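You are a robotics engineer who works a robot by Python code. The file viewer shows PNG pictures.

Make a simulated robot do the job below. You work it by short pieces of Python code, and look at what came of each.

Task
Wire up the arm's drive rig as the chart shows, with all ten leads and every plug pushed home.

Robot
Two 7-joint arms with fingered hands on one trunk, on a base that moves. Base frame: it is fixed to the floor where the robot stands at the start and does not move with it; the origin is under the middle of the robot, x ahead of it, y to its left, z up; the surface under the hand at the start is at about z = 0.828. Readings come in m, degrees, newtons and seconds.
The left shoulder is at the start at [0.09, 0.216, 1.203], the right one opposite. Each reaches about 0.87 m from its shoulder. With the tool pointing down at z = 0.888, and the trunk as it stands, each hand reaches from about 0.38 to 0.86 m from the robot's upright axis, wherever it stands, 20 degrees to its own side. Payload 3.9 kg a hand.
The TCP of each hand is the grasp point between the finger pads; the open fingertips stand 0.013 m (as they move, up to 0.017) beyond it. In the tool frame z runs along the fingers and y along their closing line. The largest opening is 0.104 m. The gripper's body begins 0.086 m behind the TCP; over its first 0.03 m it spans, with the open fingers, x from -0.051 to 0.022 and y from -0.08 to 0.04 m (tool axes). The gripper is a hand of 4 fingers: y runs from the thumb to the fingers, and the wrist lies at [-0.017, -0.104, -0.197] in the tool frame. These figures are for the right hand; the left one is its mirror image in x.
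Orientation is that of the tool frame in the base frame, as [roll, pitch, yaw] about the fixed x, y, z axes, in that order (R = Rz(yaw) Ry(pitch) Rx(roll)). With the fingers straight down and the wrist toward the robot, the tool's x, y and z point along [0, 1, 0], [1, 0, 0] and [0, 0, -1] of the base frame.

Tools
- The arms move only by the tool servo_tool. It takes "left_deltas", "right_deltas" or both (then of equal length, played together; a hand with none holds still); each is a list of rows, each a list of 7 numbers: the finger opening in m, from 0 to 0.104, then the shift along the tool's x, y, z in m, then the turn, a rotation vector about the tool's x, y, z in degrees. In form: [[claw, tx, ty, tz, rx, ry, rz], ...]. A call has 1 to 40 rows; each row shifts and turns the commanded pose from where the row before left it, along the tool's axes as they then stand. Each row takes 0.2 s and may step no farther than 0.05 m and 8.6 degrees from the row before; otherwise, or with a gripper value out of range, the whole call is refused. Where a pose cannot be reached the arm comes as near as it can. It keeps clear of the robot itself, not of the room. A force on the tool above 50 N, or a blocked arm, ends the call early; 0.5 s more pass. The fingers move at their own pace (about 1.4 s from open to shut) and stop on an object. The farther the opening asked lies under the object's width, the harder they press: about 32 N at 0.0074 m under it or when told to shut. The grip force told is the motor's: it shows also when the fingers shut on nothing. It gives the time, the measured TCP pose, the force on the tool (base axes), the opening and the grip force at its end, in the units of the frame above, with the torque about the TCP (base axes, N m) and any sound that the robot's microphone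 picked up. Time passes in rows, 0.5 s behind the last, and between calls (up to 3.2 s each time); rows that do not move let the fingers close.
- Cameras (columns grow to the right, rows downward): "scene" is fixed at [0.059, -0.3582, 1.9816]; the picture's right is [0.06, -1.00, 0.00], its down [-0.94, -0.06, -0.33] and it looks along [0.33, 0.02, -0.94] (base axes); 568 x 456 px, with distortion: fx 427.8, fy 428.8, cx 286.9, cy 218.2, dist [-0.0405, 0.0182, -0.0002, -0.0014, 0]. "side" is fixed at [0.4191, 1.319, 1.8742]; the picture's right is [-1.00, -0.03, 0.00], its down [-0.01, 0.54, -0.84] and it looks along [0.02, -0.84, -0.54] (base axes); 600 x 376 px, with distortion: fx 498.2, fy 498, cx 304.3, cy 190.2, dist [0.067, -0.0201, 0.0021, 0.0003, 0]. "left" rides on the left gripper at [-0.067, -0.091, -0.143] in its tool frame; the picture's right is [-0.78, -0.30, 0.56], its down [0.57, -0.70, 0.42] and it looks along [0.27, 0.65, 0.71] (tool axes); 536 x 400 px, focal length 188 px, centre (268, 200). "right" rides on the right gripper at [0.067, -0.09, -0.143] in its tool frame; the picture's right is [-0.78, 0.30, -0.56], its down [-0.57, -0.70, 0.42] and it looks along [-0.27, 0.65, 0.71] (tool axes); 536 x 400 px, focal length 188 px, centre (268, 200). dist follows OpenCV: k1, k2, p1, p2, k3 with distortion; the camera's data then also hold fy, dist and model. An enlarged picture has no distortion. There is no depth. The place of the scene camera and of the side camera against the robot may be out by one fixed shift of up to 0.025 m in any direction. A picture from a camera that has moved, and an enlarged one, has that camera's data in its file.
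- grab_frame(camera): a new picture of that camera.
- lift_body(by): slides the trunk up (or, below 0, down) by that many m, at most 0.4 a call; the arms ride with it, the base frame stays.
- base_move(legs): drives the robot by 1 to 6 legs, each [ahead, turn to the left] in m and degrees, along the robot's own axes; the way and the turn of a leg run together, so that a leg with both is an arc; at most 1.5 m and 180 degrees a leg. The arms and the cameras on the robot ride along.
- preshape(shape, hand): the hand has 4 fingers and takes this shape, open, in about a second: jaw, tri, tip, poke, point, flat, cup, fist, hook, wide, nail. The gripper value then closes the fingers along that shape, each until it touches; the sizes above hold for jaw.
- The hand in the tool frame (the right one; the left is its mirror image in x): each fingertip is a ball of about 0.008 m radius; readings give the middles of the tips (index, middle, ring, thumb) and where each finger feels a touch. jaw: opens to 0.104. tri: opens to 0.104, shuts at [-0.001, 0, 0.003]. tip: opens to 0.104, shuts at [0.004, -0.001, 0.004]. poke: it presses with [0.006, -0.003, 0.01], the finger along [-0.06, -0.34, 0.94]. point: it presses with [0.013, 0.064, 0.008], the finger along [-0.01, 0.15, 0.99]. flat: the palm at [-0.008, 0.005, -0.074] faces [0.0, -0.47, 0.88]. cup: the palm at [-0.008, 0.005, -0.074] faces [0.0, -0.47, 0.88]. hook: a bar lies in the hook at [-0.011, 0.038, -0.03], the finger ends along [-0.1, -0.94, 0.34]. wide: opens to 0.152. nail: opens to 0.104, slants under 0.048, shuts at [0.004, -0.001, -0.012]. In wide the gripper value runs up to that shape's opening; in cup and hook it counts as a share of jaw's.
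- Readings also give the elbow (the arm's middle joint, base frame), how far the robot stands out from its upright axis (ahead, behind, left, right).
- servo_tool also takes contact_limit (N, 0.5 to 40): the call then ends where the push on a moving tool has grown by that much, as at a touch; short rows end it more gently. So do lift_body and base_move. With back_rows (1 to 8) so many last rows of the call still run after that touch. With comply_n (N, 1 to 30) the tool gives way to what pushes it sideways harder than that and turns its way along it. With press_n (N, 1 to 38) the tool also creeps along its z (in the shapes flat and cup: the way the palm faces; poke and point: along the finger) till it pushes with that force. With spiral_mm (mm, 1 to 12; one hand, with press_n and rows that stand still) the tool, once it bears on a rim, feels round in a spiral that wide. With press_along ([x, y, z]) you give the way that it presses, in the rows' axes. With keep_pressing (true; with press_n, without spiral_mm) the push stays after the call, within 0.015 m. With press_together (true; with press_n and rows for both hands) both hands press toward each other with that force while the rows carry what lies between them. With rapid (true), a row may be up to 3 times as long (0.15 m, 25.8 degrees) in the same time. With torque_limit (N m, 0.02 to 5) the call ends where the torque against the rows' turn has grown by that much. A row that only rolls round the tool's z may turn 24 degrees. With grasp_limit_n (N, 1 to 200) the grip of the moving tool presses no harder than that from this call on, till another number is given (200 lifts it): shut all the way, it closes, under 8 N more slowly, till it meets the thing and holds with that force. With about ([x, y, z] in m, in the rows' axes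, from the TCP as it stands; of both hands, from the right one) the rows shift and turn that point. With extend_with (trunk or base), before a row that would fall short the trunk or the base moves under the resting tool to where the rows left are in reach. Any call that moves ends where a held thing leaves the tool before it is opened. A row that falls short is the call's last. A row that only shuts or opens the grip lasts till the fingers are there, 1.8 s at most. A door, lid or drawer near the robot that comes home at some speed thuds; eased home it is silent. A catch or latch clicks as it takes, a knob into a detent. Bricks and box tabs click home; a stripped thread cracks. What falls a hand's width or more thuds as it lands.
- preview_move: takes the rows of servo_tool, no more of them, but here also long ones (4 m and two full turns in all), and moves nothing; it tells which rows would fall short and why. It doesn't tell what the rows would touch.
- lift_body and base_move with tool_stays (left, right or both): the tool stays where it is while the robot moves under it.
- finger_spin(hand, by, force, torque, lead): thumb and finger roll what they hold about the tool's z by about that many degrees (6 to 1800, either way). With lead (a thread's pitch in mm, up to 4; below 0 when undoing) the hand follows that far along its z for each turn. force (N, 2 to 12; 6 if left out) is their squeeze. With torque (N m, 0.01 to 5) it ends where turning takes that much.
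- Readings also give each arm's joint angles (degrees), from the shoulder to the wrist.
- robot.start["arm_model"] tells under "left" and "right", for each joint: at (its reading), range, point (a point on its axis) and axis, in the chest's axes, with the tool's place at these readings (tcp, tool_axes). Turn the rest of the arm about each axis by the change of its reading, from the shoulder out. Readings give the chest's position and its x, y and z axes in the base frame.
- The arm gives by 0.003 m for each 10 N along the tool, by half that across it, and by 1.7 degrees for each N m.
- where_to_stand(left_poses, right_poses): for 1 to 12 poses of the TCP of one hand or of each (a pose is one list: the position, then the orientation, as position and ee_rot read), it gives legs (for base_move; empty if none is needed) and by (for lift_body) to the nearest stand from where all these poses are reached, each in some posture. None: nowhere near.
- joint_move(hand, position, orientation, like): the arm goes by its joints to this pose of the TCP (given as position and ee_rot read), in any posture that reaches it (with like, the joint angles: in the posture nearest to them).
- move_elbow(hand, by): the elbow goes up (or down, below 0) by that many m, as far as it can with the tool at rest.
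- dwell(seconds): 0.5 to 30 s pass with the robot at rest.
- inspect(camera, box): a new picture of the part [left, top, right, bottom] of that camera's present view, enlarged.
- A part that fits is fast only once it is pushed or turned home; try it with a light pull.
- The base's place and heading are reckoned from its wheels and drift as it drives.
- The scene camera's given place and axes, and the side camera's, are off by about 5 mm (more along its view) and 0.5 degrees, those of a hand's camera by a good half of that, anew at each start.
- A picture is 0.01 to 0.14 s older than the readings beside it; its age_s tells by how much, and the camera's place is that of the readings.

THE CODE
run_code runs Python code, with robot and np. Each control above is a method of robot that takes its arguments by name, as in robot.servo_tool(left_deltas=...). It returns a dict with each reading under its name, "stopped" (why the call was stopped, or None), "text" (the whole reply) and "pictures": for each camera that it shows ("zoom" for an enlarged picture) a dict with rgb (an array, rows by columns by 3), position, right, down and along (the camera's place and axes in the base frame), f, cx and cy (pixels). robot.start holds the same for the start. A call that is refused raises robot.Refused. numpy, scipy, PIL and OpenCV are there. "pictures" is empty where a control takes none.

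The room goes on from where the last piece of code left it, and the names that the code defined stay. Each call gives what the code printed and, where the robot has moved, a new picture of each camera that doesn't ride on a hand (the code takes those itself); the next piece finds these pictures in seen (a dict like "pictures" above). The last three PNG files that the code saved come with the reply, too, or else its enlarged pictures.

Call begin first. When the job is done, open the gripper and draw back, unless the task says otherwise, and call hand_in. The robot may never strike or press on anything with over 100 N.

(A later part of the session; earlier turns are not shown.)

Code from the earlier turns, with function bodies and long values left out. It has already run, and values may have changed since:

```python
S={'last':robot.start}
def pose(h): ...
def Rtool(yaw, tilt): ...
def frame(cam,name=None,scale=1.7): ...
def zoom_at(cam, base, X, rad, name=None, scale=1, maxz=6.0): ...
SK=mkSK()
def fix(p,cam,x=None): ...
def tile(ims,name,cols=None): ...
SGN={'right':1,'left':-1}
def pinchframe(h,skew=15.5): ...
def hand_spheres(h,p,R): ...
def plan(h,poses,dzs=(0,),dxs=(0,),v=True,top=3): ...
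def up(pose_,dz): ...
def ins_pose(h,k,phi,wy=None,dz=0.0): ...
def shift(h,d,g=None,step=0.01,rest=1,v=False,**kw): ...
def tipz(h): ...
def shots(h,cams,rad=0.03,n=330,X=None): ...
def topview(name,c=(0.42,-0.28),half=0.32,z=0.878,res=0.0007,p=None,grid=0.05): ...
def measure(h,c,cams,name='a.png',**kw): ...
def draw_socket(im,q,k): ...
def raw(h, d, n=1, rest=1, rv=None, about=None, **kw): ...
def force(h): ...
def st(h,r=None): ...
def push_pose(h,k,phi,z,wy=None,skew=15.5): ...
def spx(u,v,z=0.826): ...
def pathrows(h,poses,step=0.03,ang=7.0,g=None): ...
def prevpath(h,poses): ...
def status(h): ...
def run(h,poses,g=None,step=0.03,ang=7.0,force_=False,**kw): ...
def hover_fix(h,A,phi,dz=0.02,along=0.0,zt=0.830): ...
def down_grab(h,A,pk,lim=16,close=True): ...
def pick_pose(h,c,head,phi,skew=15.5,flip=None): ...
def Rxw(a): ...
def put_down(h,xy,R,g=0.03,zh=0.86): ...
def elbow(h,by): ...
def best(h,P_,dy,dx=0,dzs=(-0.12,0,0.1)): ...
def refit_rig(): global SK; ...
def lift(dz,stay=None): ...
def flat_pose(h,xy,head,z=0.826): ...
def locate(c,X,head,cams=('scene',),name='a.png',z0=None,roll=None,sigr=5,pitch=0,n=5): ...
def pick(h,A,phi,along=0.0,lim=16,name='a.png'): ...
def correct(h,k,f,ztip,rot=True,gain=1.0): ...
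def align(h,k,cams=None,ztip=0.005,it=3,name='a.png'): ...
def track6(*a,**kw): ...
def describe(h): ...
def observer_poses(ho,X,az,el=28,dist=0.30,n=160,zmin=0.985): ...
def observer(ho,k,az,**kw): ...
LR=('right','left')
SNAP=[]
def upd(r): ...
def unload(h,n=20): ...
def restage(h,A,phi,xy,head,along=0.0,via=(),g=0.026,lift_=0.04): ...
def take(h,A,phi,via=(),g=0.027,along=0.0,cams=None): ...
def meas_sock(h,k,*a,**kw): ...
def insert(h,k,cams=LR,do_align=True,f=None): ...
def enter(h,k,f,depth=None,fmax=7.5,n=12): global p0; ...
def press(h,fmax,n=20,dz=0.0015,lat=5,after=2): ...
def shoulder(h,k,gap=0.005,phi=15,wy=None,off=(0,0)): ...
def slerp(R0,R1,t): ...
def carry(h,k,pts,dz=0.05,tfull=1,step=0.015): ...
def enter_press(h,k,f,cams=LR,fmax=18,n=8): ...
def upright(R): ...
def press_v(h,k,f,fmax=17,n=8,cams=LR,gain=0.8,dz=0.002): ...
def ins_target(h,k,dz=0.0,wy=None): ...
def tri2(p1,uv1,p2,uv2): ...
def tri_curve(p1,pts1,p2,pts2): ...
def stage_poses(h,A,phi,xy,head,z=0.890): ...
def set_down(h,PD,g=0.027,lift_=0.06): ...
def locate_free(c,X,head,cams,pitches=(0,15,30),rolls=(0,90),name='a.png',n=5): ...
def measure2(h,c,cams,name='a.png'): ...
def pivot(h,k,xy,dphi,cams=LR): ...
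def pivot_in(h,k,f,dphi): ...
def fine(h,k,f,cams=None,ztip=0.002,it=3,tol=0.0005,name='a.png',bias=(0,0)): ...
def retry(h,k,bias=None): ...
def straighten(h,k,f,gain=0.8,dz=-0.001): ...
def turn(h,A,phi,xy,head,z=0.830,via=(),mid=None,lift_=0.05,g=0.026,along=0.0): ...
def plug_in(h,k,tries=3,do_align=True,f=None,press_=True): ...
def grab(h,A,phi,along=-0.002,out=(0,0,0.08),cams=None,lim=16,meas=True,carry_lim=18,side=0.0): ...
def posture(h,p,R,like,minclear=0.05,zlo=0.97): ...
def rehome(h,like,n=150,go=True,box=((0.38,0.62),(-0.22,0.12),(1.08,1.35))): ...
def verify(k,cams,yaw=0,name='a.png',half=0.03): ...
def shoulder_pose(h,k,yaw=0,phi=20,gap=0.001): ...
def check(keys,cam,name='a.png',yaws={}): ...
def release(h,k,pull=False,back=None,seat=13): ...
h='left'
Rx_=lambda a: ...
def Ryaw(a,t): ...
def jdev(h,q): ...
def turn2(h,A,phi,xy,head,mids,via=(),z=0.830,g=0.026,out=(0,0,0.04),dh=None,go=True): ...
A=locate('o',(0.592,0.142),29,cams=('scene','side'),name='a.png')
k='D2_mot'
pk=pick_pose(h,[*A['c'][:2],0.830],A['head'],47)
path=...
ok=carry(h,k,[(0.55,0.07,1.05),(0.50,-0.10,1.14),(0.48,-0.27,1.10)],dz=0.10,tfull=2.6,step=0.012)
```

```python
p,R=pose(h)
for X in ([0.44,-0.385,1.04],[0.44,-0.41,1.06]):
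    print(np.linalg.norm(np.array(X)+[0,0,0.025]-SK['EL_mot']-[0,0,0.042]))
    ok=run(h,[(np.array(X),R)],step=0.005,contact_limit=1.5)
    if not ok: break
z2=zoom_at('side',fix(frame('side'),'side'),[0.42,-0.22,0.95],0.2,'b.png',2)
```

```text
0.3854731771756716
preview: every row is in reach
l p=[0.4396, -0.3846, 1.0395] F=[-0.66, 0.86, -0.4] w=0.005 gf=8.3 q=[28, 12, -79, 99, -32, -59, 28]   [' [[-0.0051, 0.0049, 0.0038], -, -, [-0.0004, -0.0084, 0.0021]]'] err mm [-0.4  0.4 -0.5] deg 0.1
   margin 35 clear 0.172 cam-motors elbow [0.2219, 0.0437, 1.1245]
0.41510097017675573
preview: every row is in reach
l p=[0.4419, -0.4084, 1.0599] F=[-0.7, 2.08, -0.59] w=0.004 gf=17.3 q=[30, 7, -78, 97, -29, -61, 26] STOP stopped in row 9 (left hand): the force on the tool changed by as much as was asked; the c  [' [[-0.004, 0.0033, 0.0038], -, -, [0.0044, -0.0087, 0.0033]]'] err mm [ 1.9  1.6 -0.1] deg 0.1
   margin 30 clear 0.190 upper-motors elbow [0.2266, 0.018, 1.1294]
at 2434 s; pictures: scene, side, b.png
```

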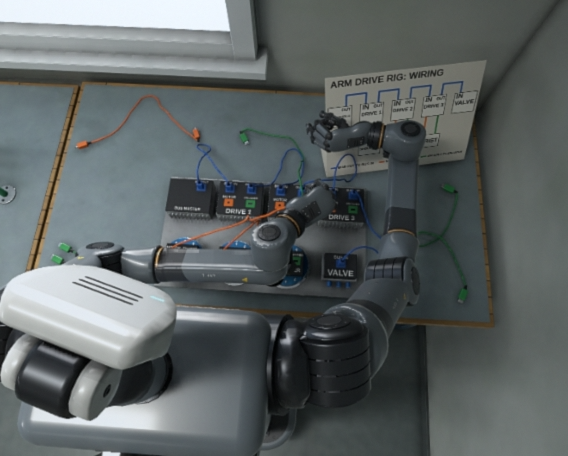

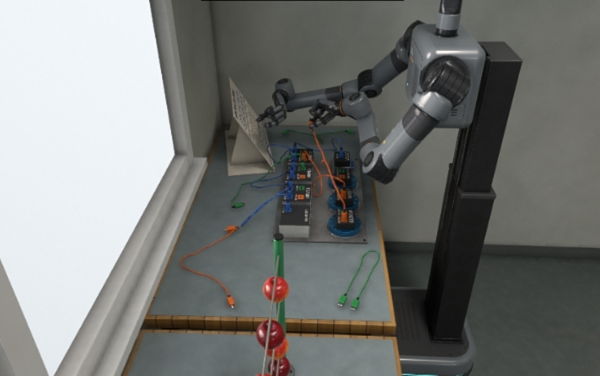

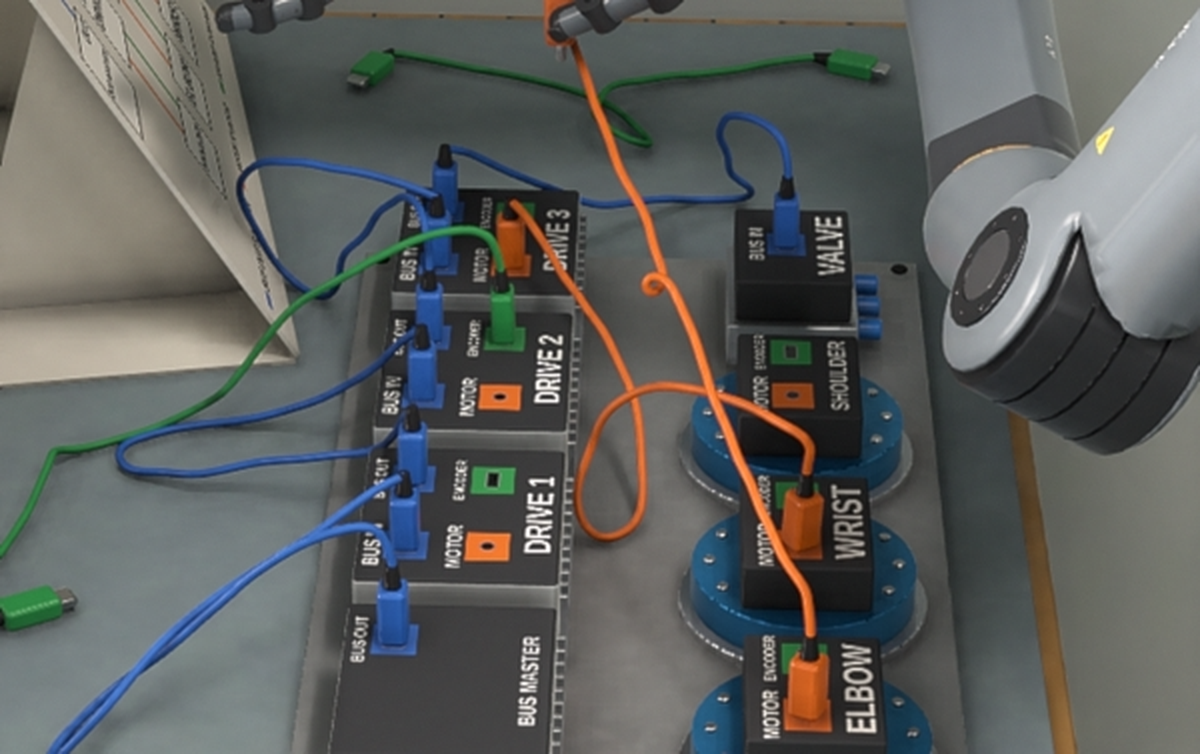

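```python
ok=run(h,[(np.array([0.45,-0.34,1.03]),R),ins_target(h,k,0.08)],step=0.008)
print(S['last']['left_fingertips'])
ok=observer('right',k,-85); print(ok)
f=measure(h,'o',('left','right','side'),'a.png',n=12,jr=7,sigr=12)
I=ins_target(h,k); print([(np.round(x,3).tolist(),n) for x,r,n in hand_spheres(h,*I)][:2])
z2=zoom_at('side',fix(frame('side'),'side'),[0.42,-0.22,0.95],0.2,'b.png',2)
```

```text
preview: every row is in reach
l p=[0.4689, -0.3228, 0.9777] F=[-0.02, -0.15, -0.17] w=0.0037 gf=8.0 q=[24, 21, -76, 96, -38, -46, 36]   [' [[-0.0051, 0.0054, 0.0042], -, -, [0.0009, -0.0094, 0.0031]]'] err mm [ 0.9 -0.  -1.4] deg 0.2
   margin 45 clear 0.110 cam-motors elbow [0.202, 0.0957, 1.1287]
[[-0.0065, 0.0089, 0.0051], [0.0106, -0.0017, -0.0587], [0.0301, -0.0048, -0.0644], [0.0042, -0.0144, 0.0026]]
preview: every row is in reach
r p=[0.5633, -0.425, 1.1002] F=[-0.48, -0.05, 0.49] w=0.0281 gf=0.1 q=[13, 31, -2, 64, -55, 87, 6]    err mm [ 1.  -2.4  0.2] deg 0.3
   margin 27 clear 0.135 cam-drives elbow [0.1561, -0.566, 1.145]
True
phi 46.4 slew -11.7 pinch [-0.2  3.4  4.7] | axis [-0.052  0.115 -0.992] width [ 0.027 -0.993 -0.117] tip [ 0.4723 -0.3176  0.9475]
[([0.352, -0.249, 0.98], 'wrist'), ([0.296, -0.269, 0.917], 'cam')]
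at 2440 s; pictures: scene, side, a.png, b.png
```

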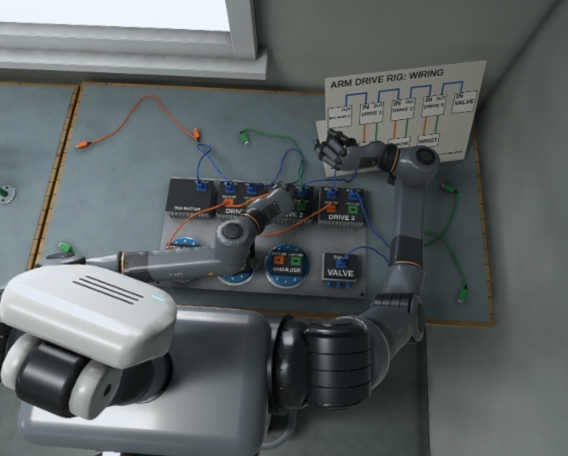

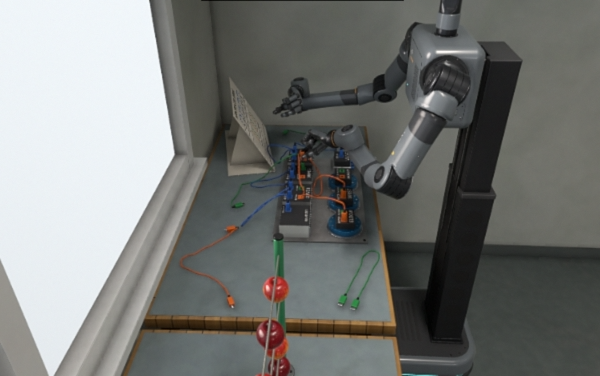

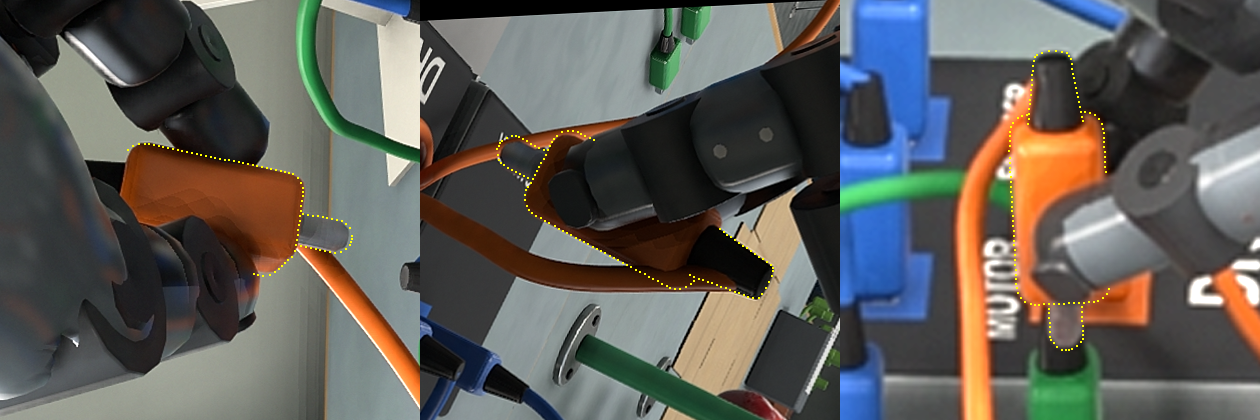

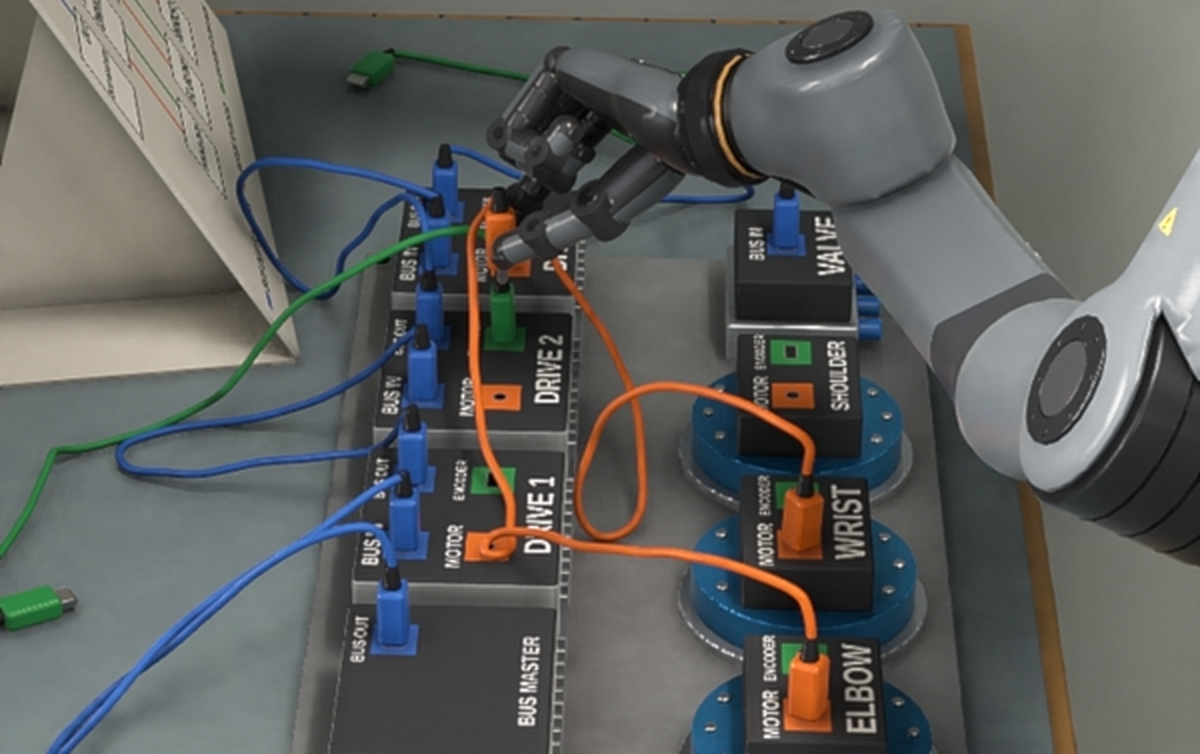

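```python
I=ins_target(h,k,0.08); R=I[1]
P_=[(np.array([0.40,-0.30,0.99]),R),(np.array([0.385,-0.285,0.975]),R)]
for x in P_: print([(np.round(x,3).tolist(),n) for x,r,n in hand_spheres(h,*x)][:3])
ok=run(h,P_,step=0.006,contact_limit=2)
z2=zoom_at('side',fix(frame('side'),'side'),[0.42,-0.2,0.92],0.18,'b.png',2)
z2=zoom_at('right',fix(frame('right'),'right'),[0.42,-0.2,0.92],0.15,'a.png',2)
```

```text
[([0.284, -0.227, 1.072], 'wrist'), ([0.227, -0.246, 1.008], 'cam'), ([0.32, -0.27, 1.063], 'palm')]
[([0.269, -0.212, 1.057], 'wrist'), ([0.212, -0.231, 0.993], 'cam'), ([0.305, -0.255, 1.048], 'palm')]
preview: every row is in reach
l p=[0.3846, -0.2843, 0.9736] F=[-0.27, 0.03, 0.14] w=0.0037 gf=7.9 q=[12, 33, -79, 106, -61, -42, 51]   [' [[-0.0047, 0.0054, 0.005], -, -, [0.001, -0.009, 0.0026]]'] err mm [-0.4  0.7 -1.4] deg 0.2
   margin 38 clear 0.100 cam-motors elbow [0.1391, 0.1573, 1.1277]
at 2445 s; pictures: scene, side, b.png, a.png
```

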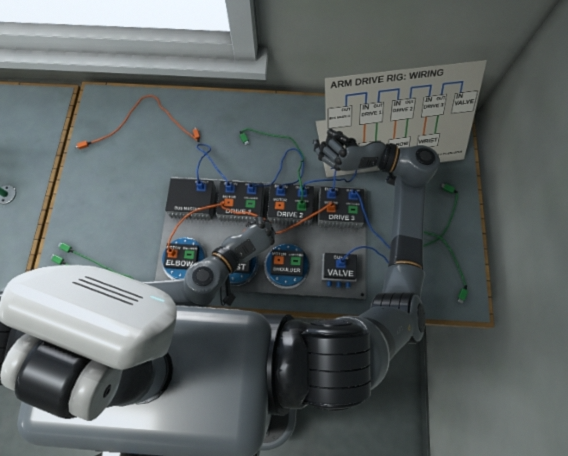

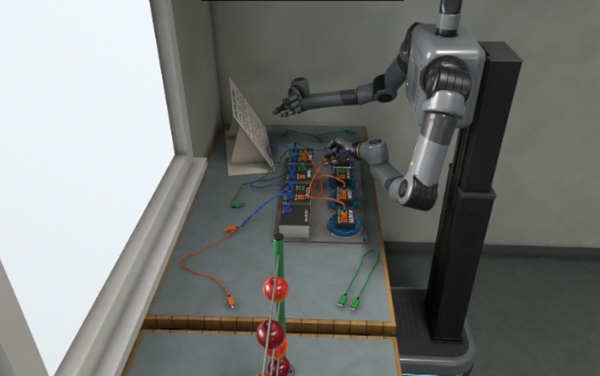

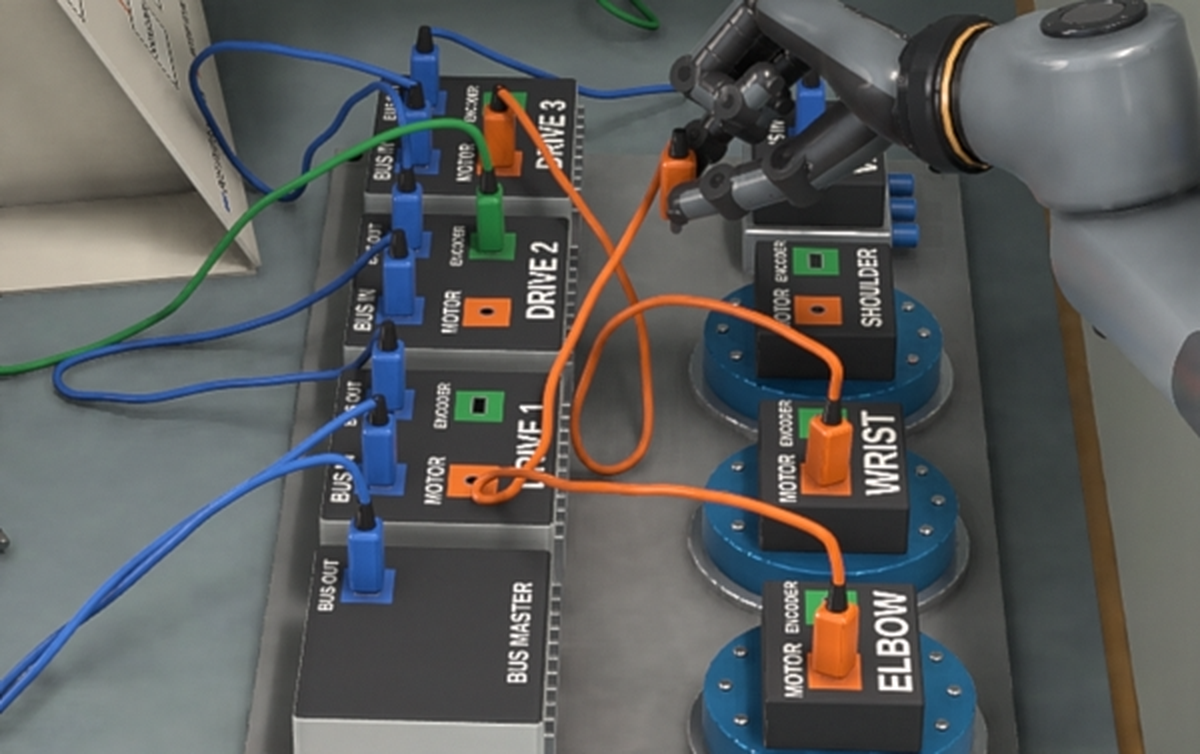

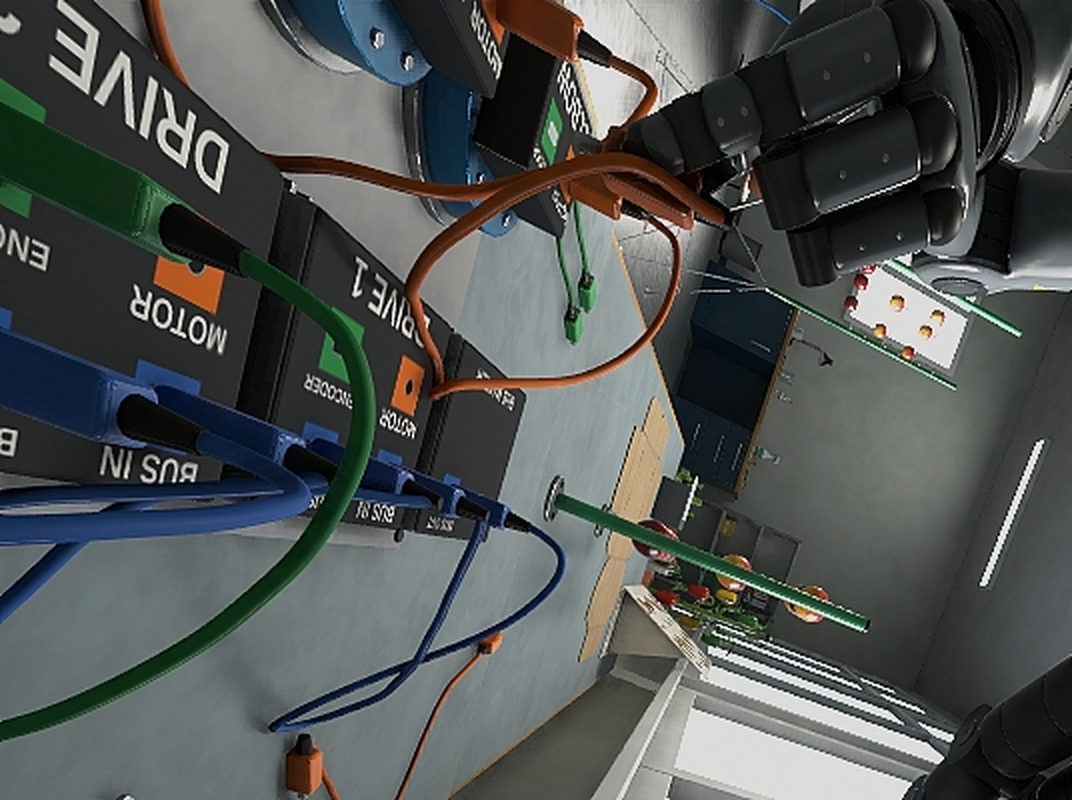

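```python
ok=run(h,[(np.array([0.42,-0.33,0.975]),R),ins_target(h,k,0.05)],step=0.006,contact_limit=2)
f=measure(h,'o',('left','right','side'),'a.png',n=8,jr=4,sigr=8); print(S['last']['left_fingertips'])
I=ins_target(h,k); print([(np.round(x,3).tolist(),n) for x,r,n in hand_spheres(h,*I)][:2])
if ok:
    f=align(h,k,LR,it=3,name='b.png')
```

```text
preview: every row is in reach
l p=[0.4682, -0.3239, 0.9487] F=[0.24, -0.37, 0.03] w=0.0037 gf=8.3 q=[21, 23, -75, 87, -59, -34, 56]   [' [[-0.0044, 0.0049, 0.0042], -, -, [0.0004, -0.0088, 0.0031]]'] err mm [-0.1 -1.5  0.3] deg 0.3
   margin 46 clear 0.066 cam-motors elbow [0.1883, 0.1046, 1.1234]
phi 46.1 slew -11.8 pinch [1.1 3.7 4.5] | axis [ 0.008 -0.    -1.   ] width [-0.1   -0.995 -0.001] tip [ 0.4734 -0.3224  0.9196]
[[-0.0065, 0.0089, 0.0051], [0.0106, -0.0017, -0.0587], [0.0301, -0.0048, -0.0644], [0.0042, -0.0144, 0.0026]]
[([0.347, -0.259, 0.979], 'wrist'), ([0.292, -0.284, 0.916], 'cam')]
phi 46.2 slew -10.6 pinch [0.6 4.9 4.1]  | tip [-2.8  0.3  9.1] tilt [-0.2 -1.3] yaw err 1.0 gap 19.1 sc 105 
phi 45.3 slew -9.8 pinch [-1.   4.   3.3]  | tip [ 0.2 -0.   3.7] tilt [ 0.9 -1.9] yaw err 0.7 gap 13.7 sc 110
at 2454 s; pictures: scene, side, a.png, b.png
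```

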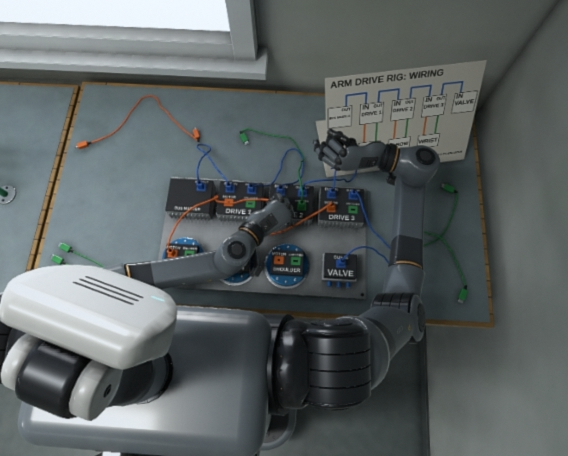

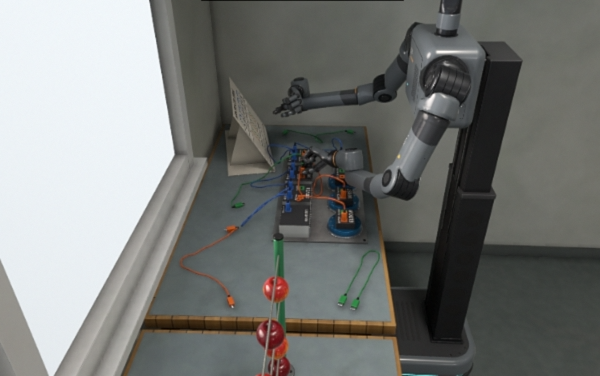

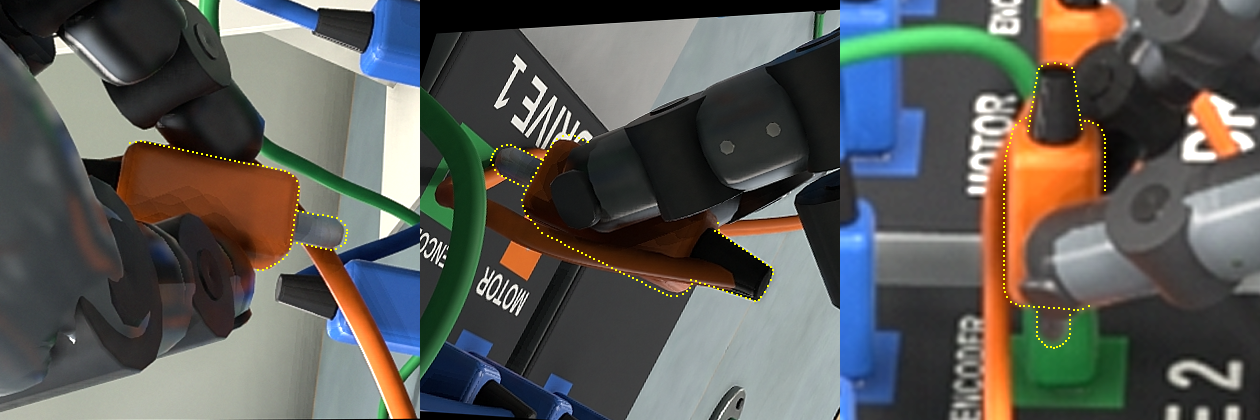

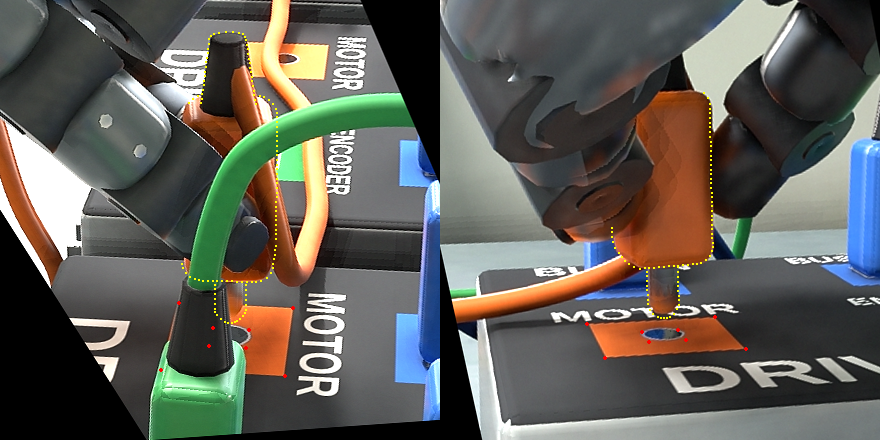

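```python
f=fine(h,k,f,LR,it=4,bias=(0,0.0003*SGN[h]))
f,sn=plug_in(h,k,do_align=False,f=f); print(sn,SNAP[-2:])
```

```text
phi 45.9 slew -10.5 pinch [0.  4.  3.4]  | tip [ 0.1 -0.5  2.7] tilt [ 0.1 -1.3] yaw err 0.0 gap 12.7 sc 115 
enter 0.5:0.1(0,0)t-4 -0.3:0.0(-0,-0)t-4 -1.5:0.4(0,-1)t-4 -2.9:1.9(0,-1)t-6 -3.0:2.2(1,-1)t-6 -5.4:3.2(0,-2)t-6 -5.8:4.3(1,-1)t-6 -4.9:5.4(1,-1)t-6
phi 45.8 slew -16.2 pinch [-0.   3.9  4.3]  | tip [ 0.1  0.2 -3.8] tilt [-0.8  4.2] yaw err -1.6 gap 6.1 sc 79 
straighten F [-1.17  0.76  6.81]
phi 44.1 slew -15.5 pinch [0.9 3.4 3.7]  | tip [ 0.5  0.2 -4.5] tilt [2.  0.7] yaw err -1.7 gap 5.5 sc 73 
  d [ 0.7  0.3 -2. ] F [-2.1  0.8  8.4] phi 46.8 slew -16.0 pinch [2.6 2.5 4. ]  | tip [-0.   0.3 -5.1] tilt [-0.6  0.6] yaw err -1.1 gap 4.9 sc 75 
  d [-0.2  0.2 -2. ] F [-2.4  1.3 10.3] phi 48.4 slew -16.6 pinch [1.1 2.2 1.7]  | tip [-1.   0.6 -5.6] tilt [-2.1  0.7] yaw err -4.2 gap 4.4 sc 73 
  d [-0.7  0.2 -2. ] F [-2.4  0.9 12.7] phi 46.0 slew -16.2 pinch [2.2 3.1 3.8]  | tip [-0.4  0.6 -6.1] tilt [0.1 0.8] yaw err -0.6 gap 3.9 sc 69 
   SOUND 2466.0 ['heard: snap']
  d [ 0.   0.3 -2. ] F [-1.2  0.2  9.1] phi 46.0 slew -15.5 pinch [2.3 3.9 2.9]  | tip [-1.1  0.7 -9.9] tilt [0.3 0.2] yaw err -2.6 gap 0.1 sc 49 
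True [2324.8, 2466.0]
at 2467 s; pictures: scene, side, a.png, b.png
```

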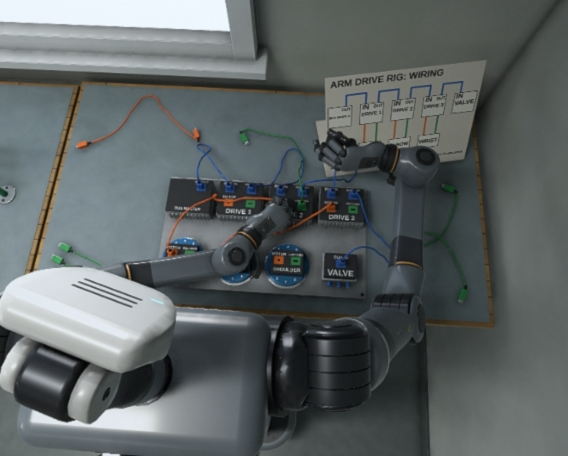

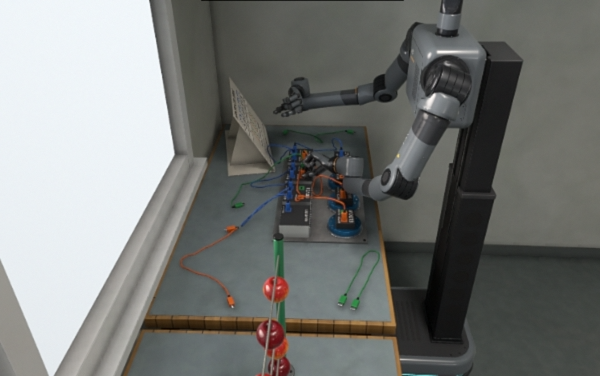

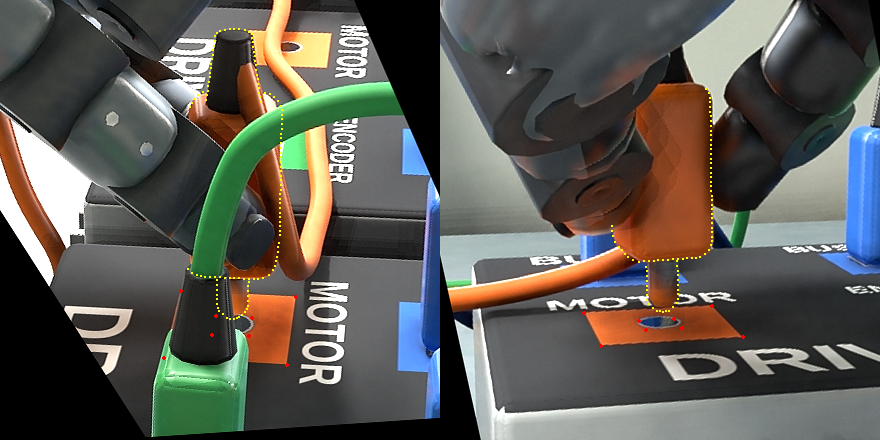

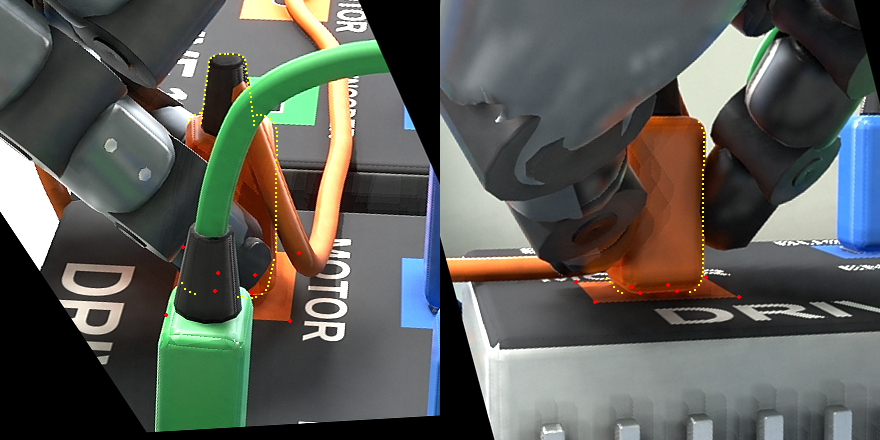

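```python
ok=release(h,k,back=[-0.0,0.02,0.09]); print(ok)
if ok:
    p,R=pose(h); run(h,[(np.array([0.46,-0.15,1.10]),slerp(R,Rtool(0,0),0.3)),(np.array([0.50,0.10,1.10]),Rtool(-30,0)@Rx_(-20))])
z2=zoom_at('side',fix(frame('side'),'side'),[0.44,-0.22,0.90],0.15,'b.png',2)
z_=fix(zoom_at('scene',fix(frame('scene'),'scene'),[0.43,-0.22,0.88],0.17),'scene'); topview('a.png',(0.43,-0.22),0.19,0.88,0.0004,p=z_)
```

```text
press -0.4:12(-1,2) -1.3:15(-1,3)
done: 13 None
True
preview: every row is in reach
l p=[0.4997, 0.1009, 1.0999] F=[0.21, 0.46, 0.06] w=0.0289 gf=0.0 q=[-20, 94, -14, 123, 16, -3, 58]    err mm [-0.3  0.9 -0.1] deg 0.5
   margin 20 clear 0.237 fore-pole elbow [0.0654, 0.3154, 1.3871]
at 2486 s; pictures: scene, side, b.png, a.png
```

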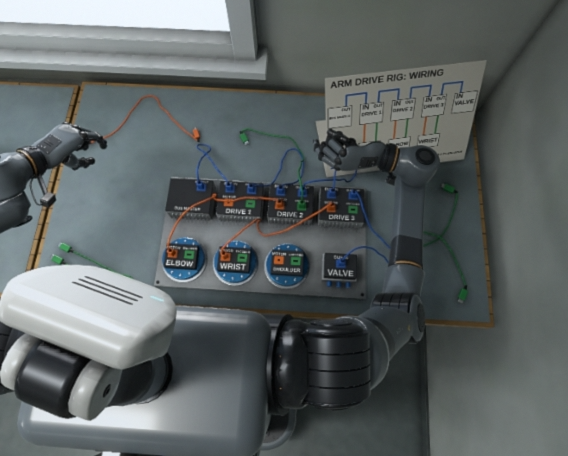

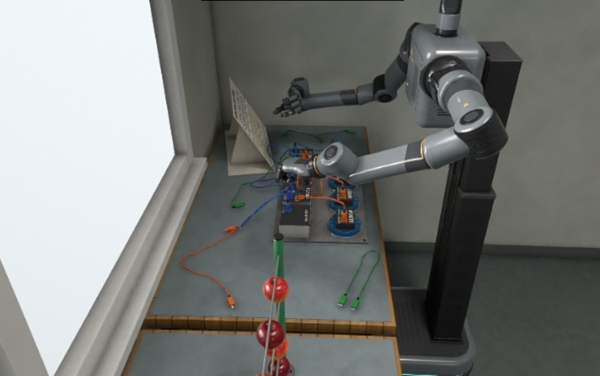

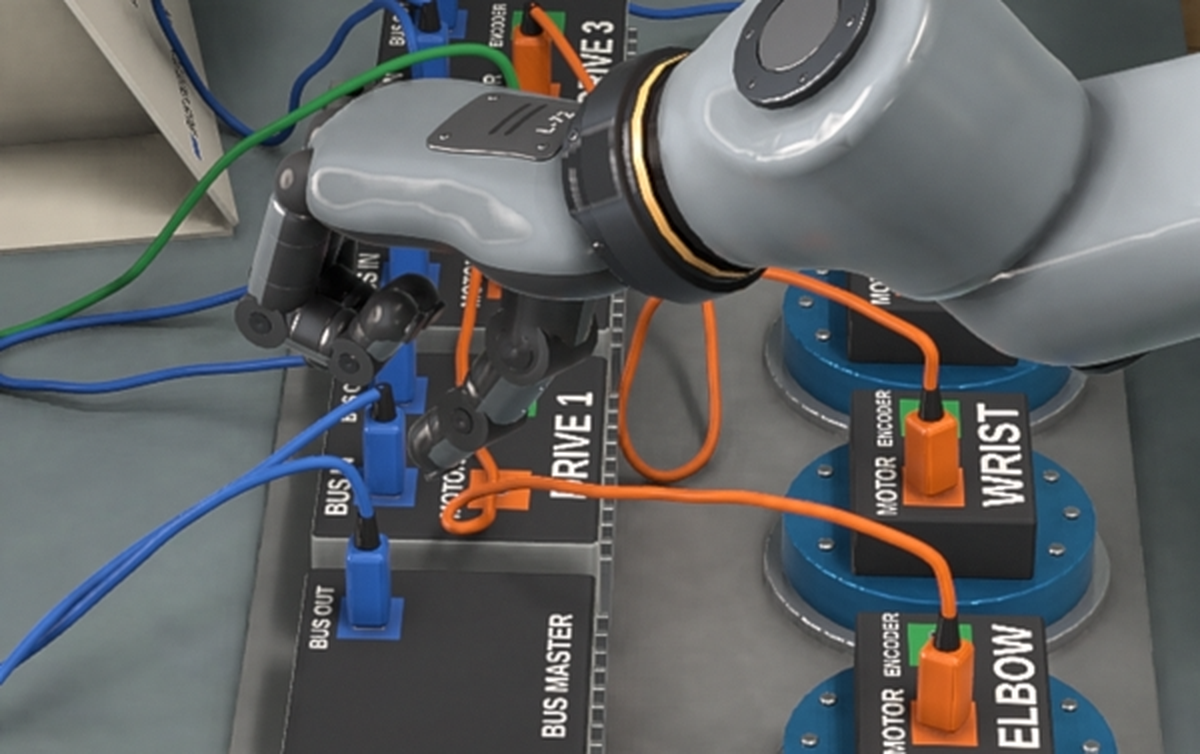

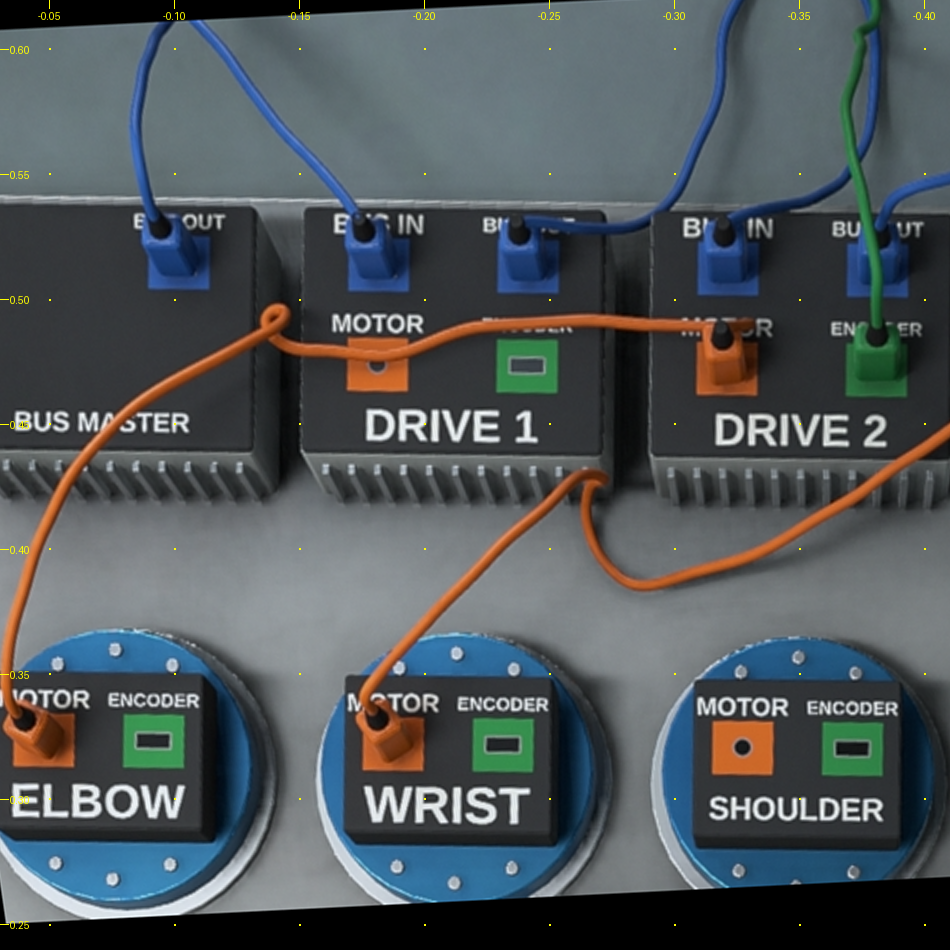

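```python
elbow(h,-0.15)
I=ins_pose(h,'D1_mot',40); R=I[1]
def tip_pose(h,X,R): return (np.array(X)-R@pinchframe(h)[0],R)
P0=tip_pose(h,[0.460,-0.183,0.889],R)
print([(np.round(x,3).tolist(),n) for x,r,n in hand_spheres(h,*P0)])
p,Rc=pose(h)
ok=run(h,[(np.array([0.47,-0.05,1.10]),slerp(Rc,R,0.6)),up(P0,0.13),up(P0,0.025)],g=0.003)
print(tipz(h))
tile(shots(h,['side','scene','right','left'],rad=0.05,n=400,X=SK['D1_mot']+[0,0,0.01]),'a.png',cols=2)
```

```text
elbow [0.0155, 0.2747, 1.2356] [-19, 59, 3, 130, 61, -38, -3] None
[([0.368, -0.111, 1.004], 'wrist'), ([0.303, -0.109, 0.946], 'cam'), ([0.395, -0.157, 0.982], 'palm'), ([0.415, -0.196, 0.974], 'palm')]
preview: every row is in reach
l p=[0.4627, -0.1823, 0.9206] F=[0.74, -0.65, -0.31] w=0.0017 gf=0.1 q=[-3, 30, -49, 108, 0, -23, -25]    err mm [2.  0.  1.2] deg 0.4
   margin 35 clear 0.071 cam-motors elbow [0.0648, 0.1509, 1.1174]
[[ 0.4618 -0.192   0.9144]
 [ 0.463  -0.1729  0.9162]]
at 2493 s; pictures: scene, side, a.png
```

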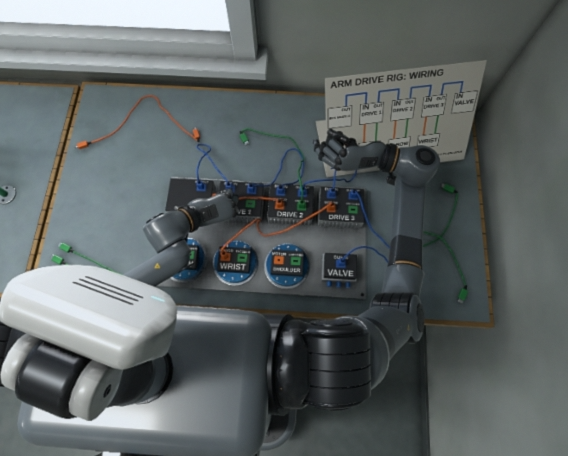

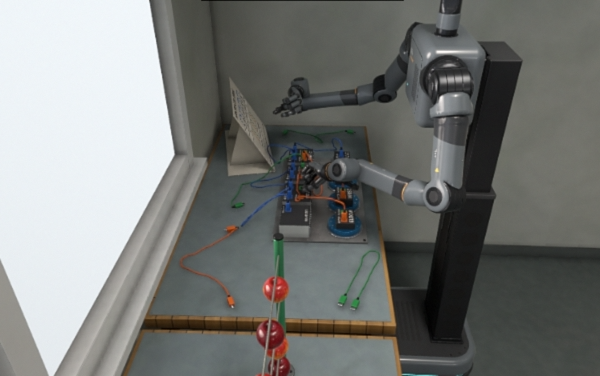

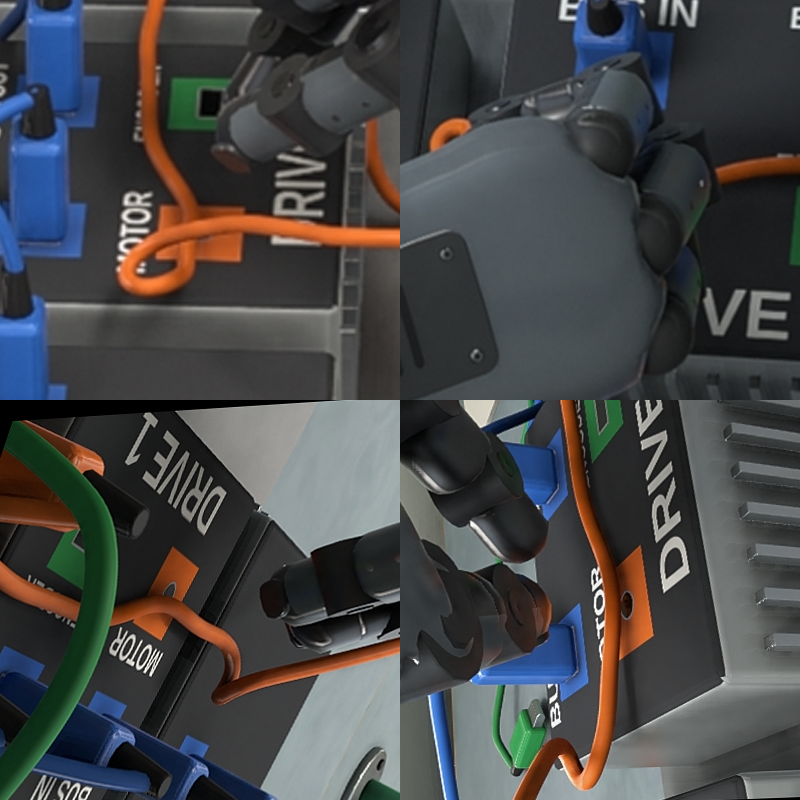

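```python
r=shift(h,[-0.002,0,-0.032],step=0.002,contact_limit=1.5,rest=0); print(tipz(h)[:,2],r['stopped'])
raw(h,[0,0,0.0012],1,1)
r=shift(h,[0.033,0,0],step=0.003,contact_limit=2.5,v=True); print(tipz(h))
ims=shots(h,['side','right'],rad=0.05,n=400,X=SK['D1_mot']+[0,0,0.01])
upd(robot.dwell(seconds=3))
r=shift(h,[-0.035,0,0.003],step=0.005,contact_limit=2.5); r=shift(h,[-0.01,0,0.06],step=0.01,contact_limit=2.5)
tile(ims+shots(h,['side','right'],rad=0.05,n=400,X=SK['D1_mot']+[0,0,0.01]),'a.png',cols=2)
```

```text
l p=[0.462, -0.1804, 0.8955] F=[0.3, 0.6, 0.6] w=0.0025 gf=0.0 q=[-4, 28, -49, 104, -1, -19, -26] STOP stopped in row 15 (left hand): the force on the tool changed by as much as was asked; the   [' [[-0.0119, 0.0099, 0.0128], -, -, -]'] err mm [1.3 1.9 6.9] deg 0.0
[0.89   0.8911] stopped in row 15 (left hand): the force on the tool changed by as much as was asked; the commanded pose now lies on the row's line, as far along as the tool got
l p=[0.4941, -0.1798, 0.8962] F=[-0.2, 0.2, -0.7] w=0.0023 gf=0.1 q=[1, 28, -49, 100, 2, -19, -25]    err mm [-0.5  0.1 -1.7] deg 0.0
[[ 0.4929 -0.1893  0.8911]
 [ 0.495  -0.1689  0.8914]]
at 2508 s; pictures: scene, side, a.png
```

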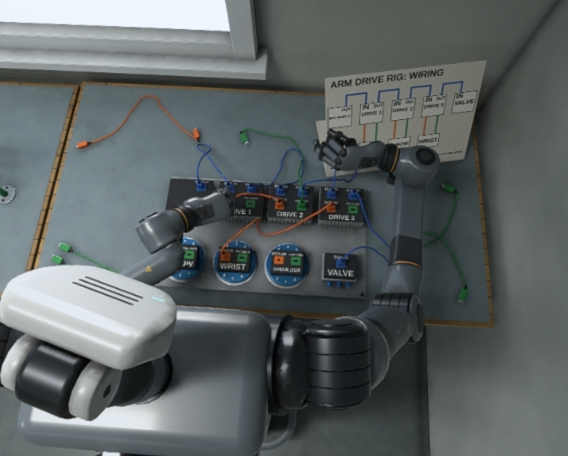

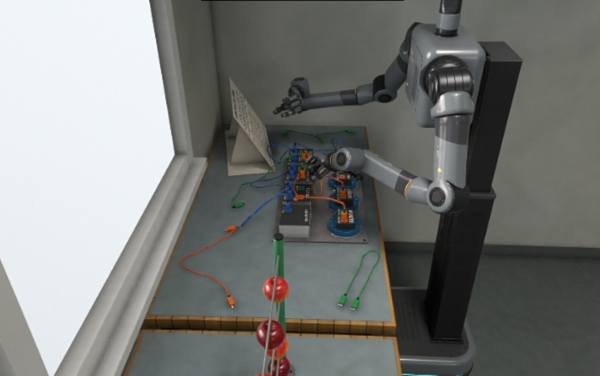

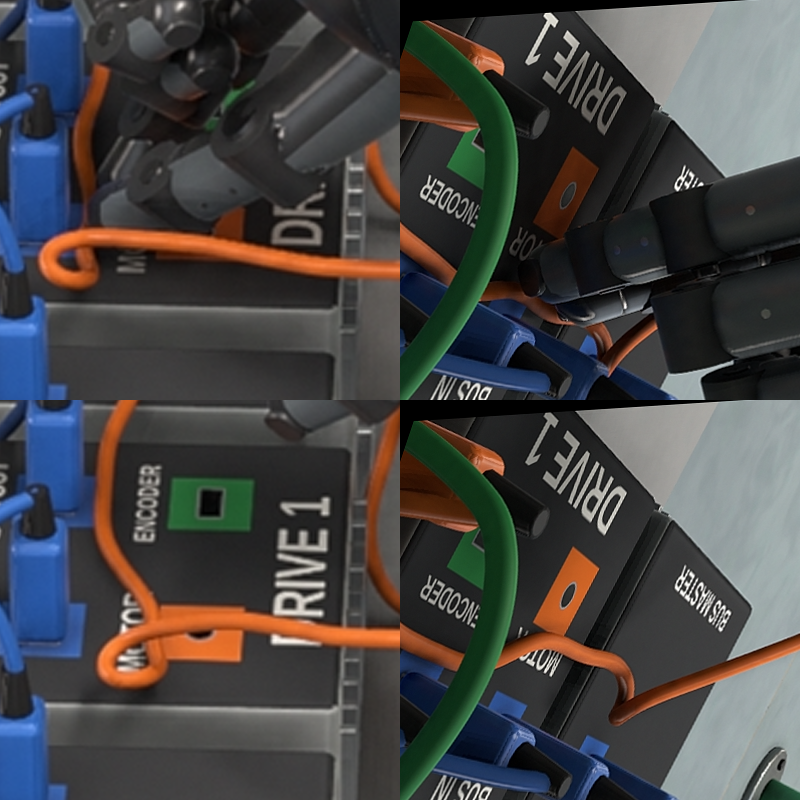

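```python
p,R=pose(h)
run(h,[(p+[0,0.02,0.08],R),(np.array([0.52,0.05,1.10]),Rtool(20,0)@Rx_(-20))],g=0.026)
lift(-0.09,'right')
A=locate('o',(0.663,0.291),110,cams=('scene','side'),name='a.png'); A['col']='o'
pk,PD=stage_poses(h,A,-85,(0.50,0.22),100,0.830)
T_=[(np.array([0.62,0.26,1.0]),pk[1]@Rx_(-10)),(np.array([0.54,0.27,1.15]),pk[1]@Rx_(-25)),(np.array([0.52,0.28,1.21]),pk[1]@Rx_(-30))]
c_=plan(h,[up(pk,0.1),pk]+T_+[up(PD,0.1),PD],top=3); prevpath(h,[up(pk,0.15),pk]+T_+[up(PD,0.1),PD])
```

```text
preview: every row is in reach
l p=[0.5195, 0.052, 1.1005] F=[-0.13, 0.17, -0.27] w=0.0244 gf=0.0 q=[-7, 11, -17, 127, -26, -71, 39]    err mm [-0.5  2.   0.5] deg 0.4
   margin 17 clear 0.231 upper-table elbow [0.0602, 0.0777, 1.0897]
chest z 1.2872 L [0.5202, 0.0513, 1.0098] R [0.5631, -0.423, 1.1007] None
  roll 0 score 147; -> o [0.6584 0.2872 0.8261] head 112.4 pitch 0.8 bank -0.6 roll 0 ['scene', 'side'] off [ 0.   0.  -0.3  0.2]
  dz 0 dx 0 margin 15 q0 [ 27  25   4  70  -3 -69  35] q1 [ -8  17   2 101  -5 -60  29] clear 0.077 palm-table body 0.103
  dz 0 dx 0 margin 14 q0 [  69   72  -92   62 -114   43 -117] q1 [  51   84  -88   99 -150   42  -88] clear 0.077 palm-table body 0.236
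  dz 0 dx 0 margin 14 q0 [  86   67 -125   61  -99   33 -113] q1 [  56   84  -94   99 -150   42  -86] clear 0.077 palm-table body 0.237
preview: every row is in reach
at 2515 s; pictures: scene, side, a.png
```

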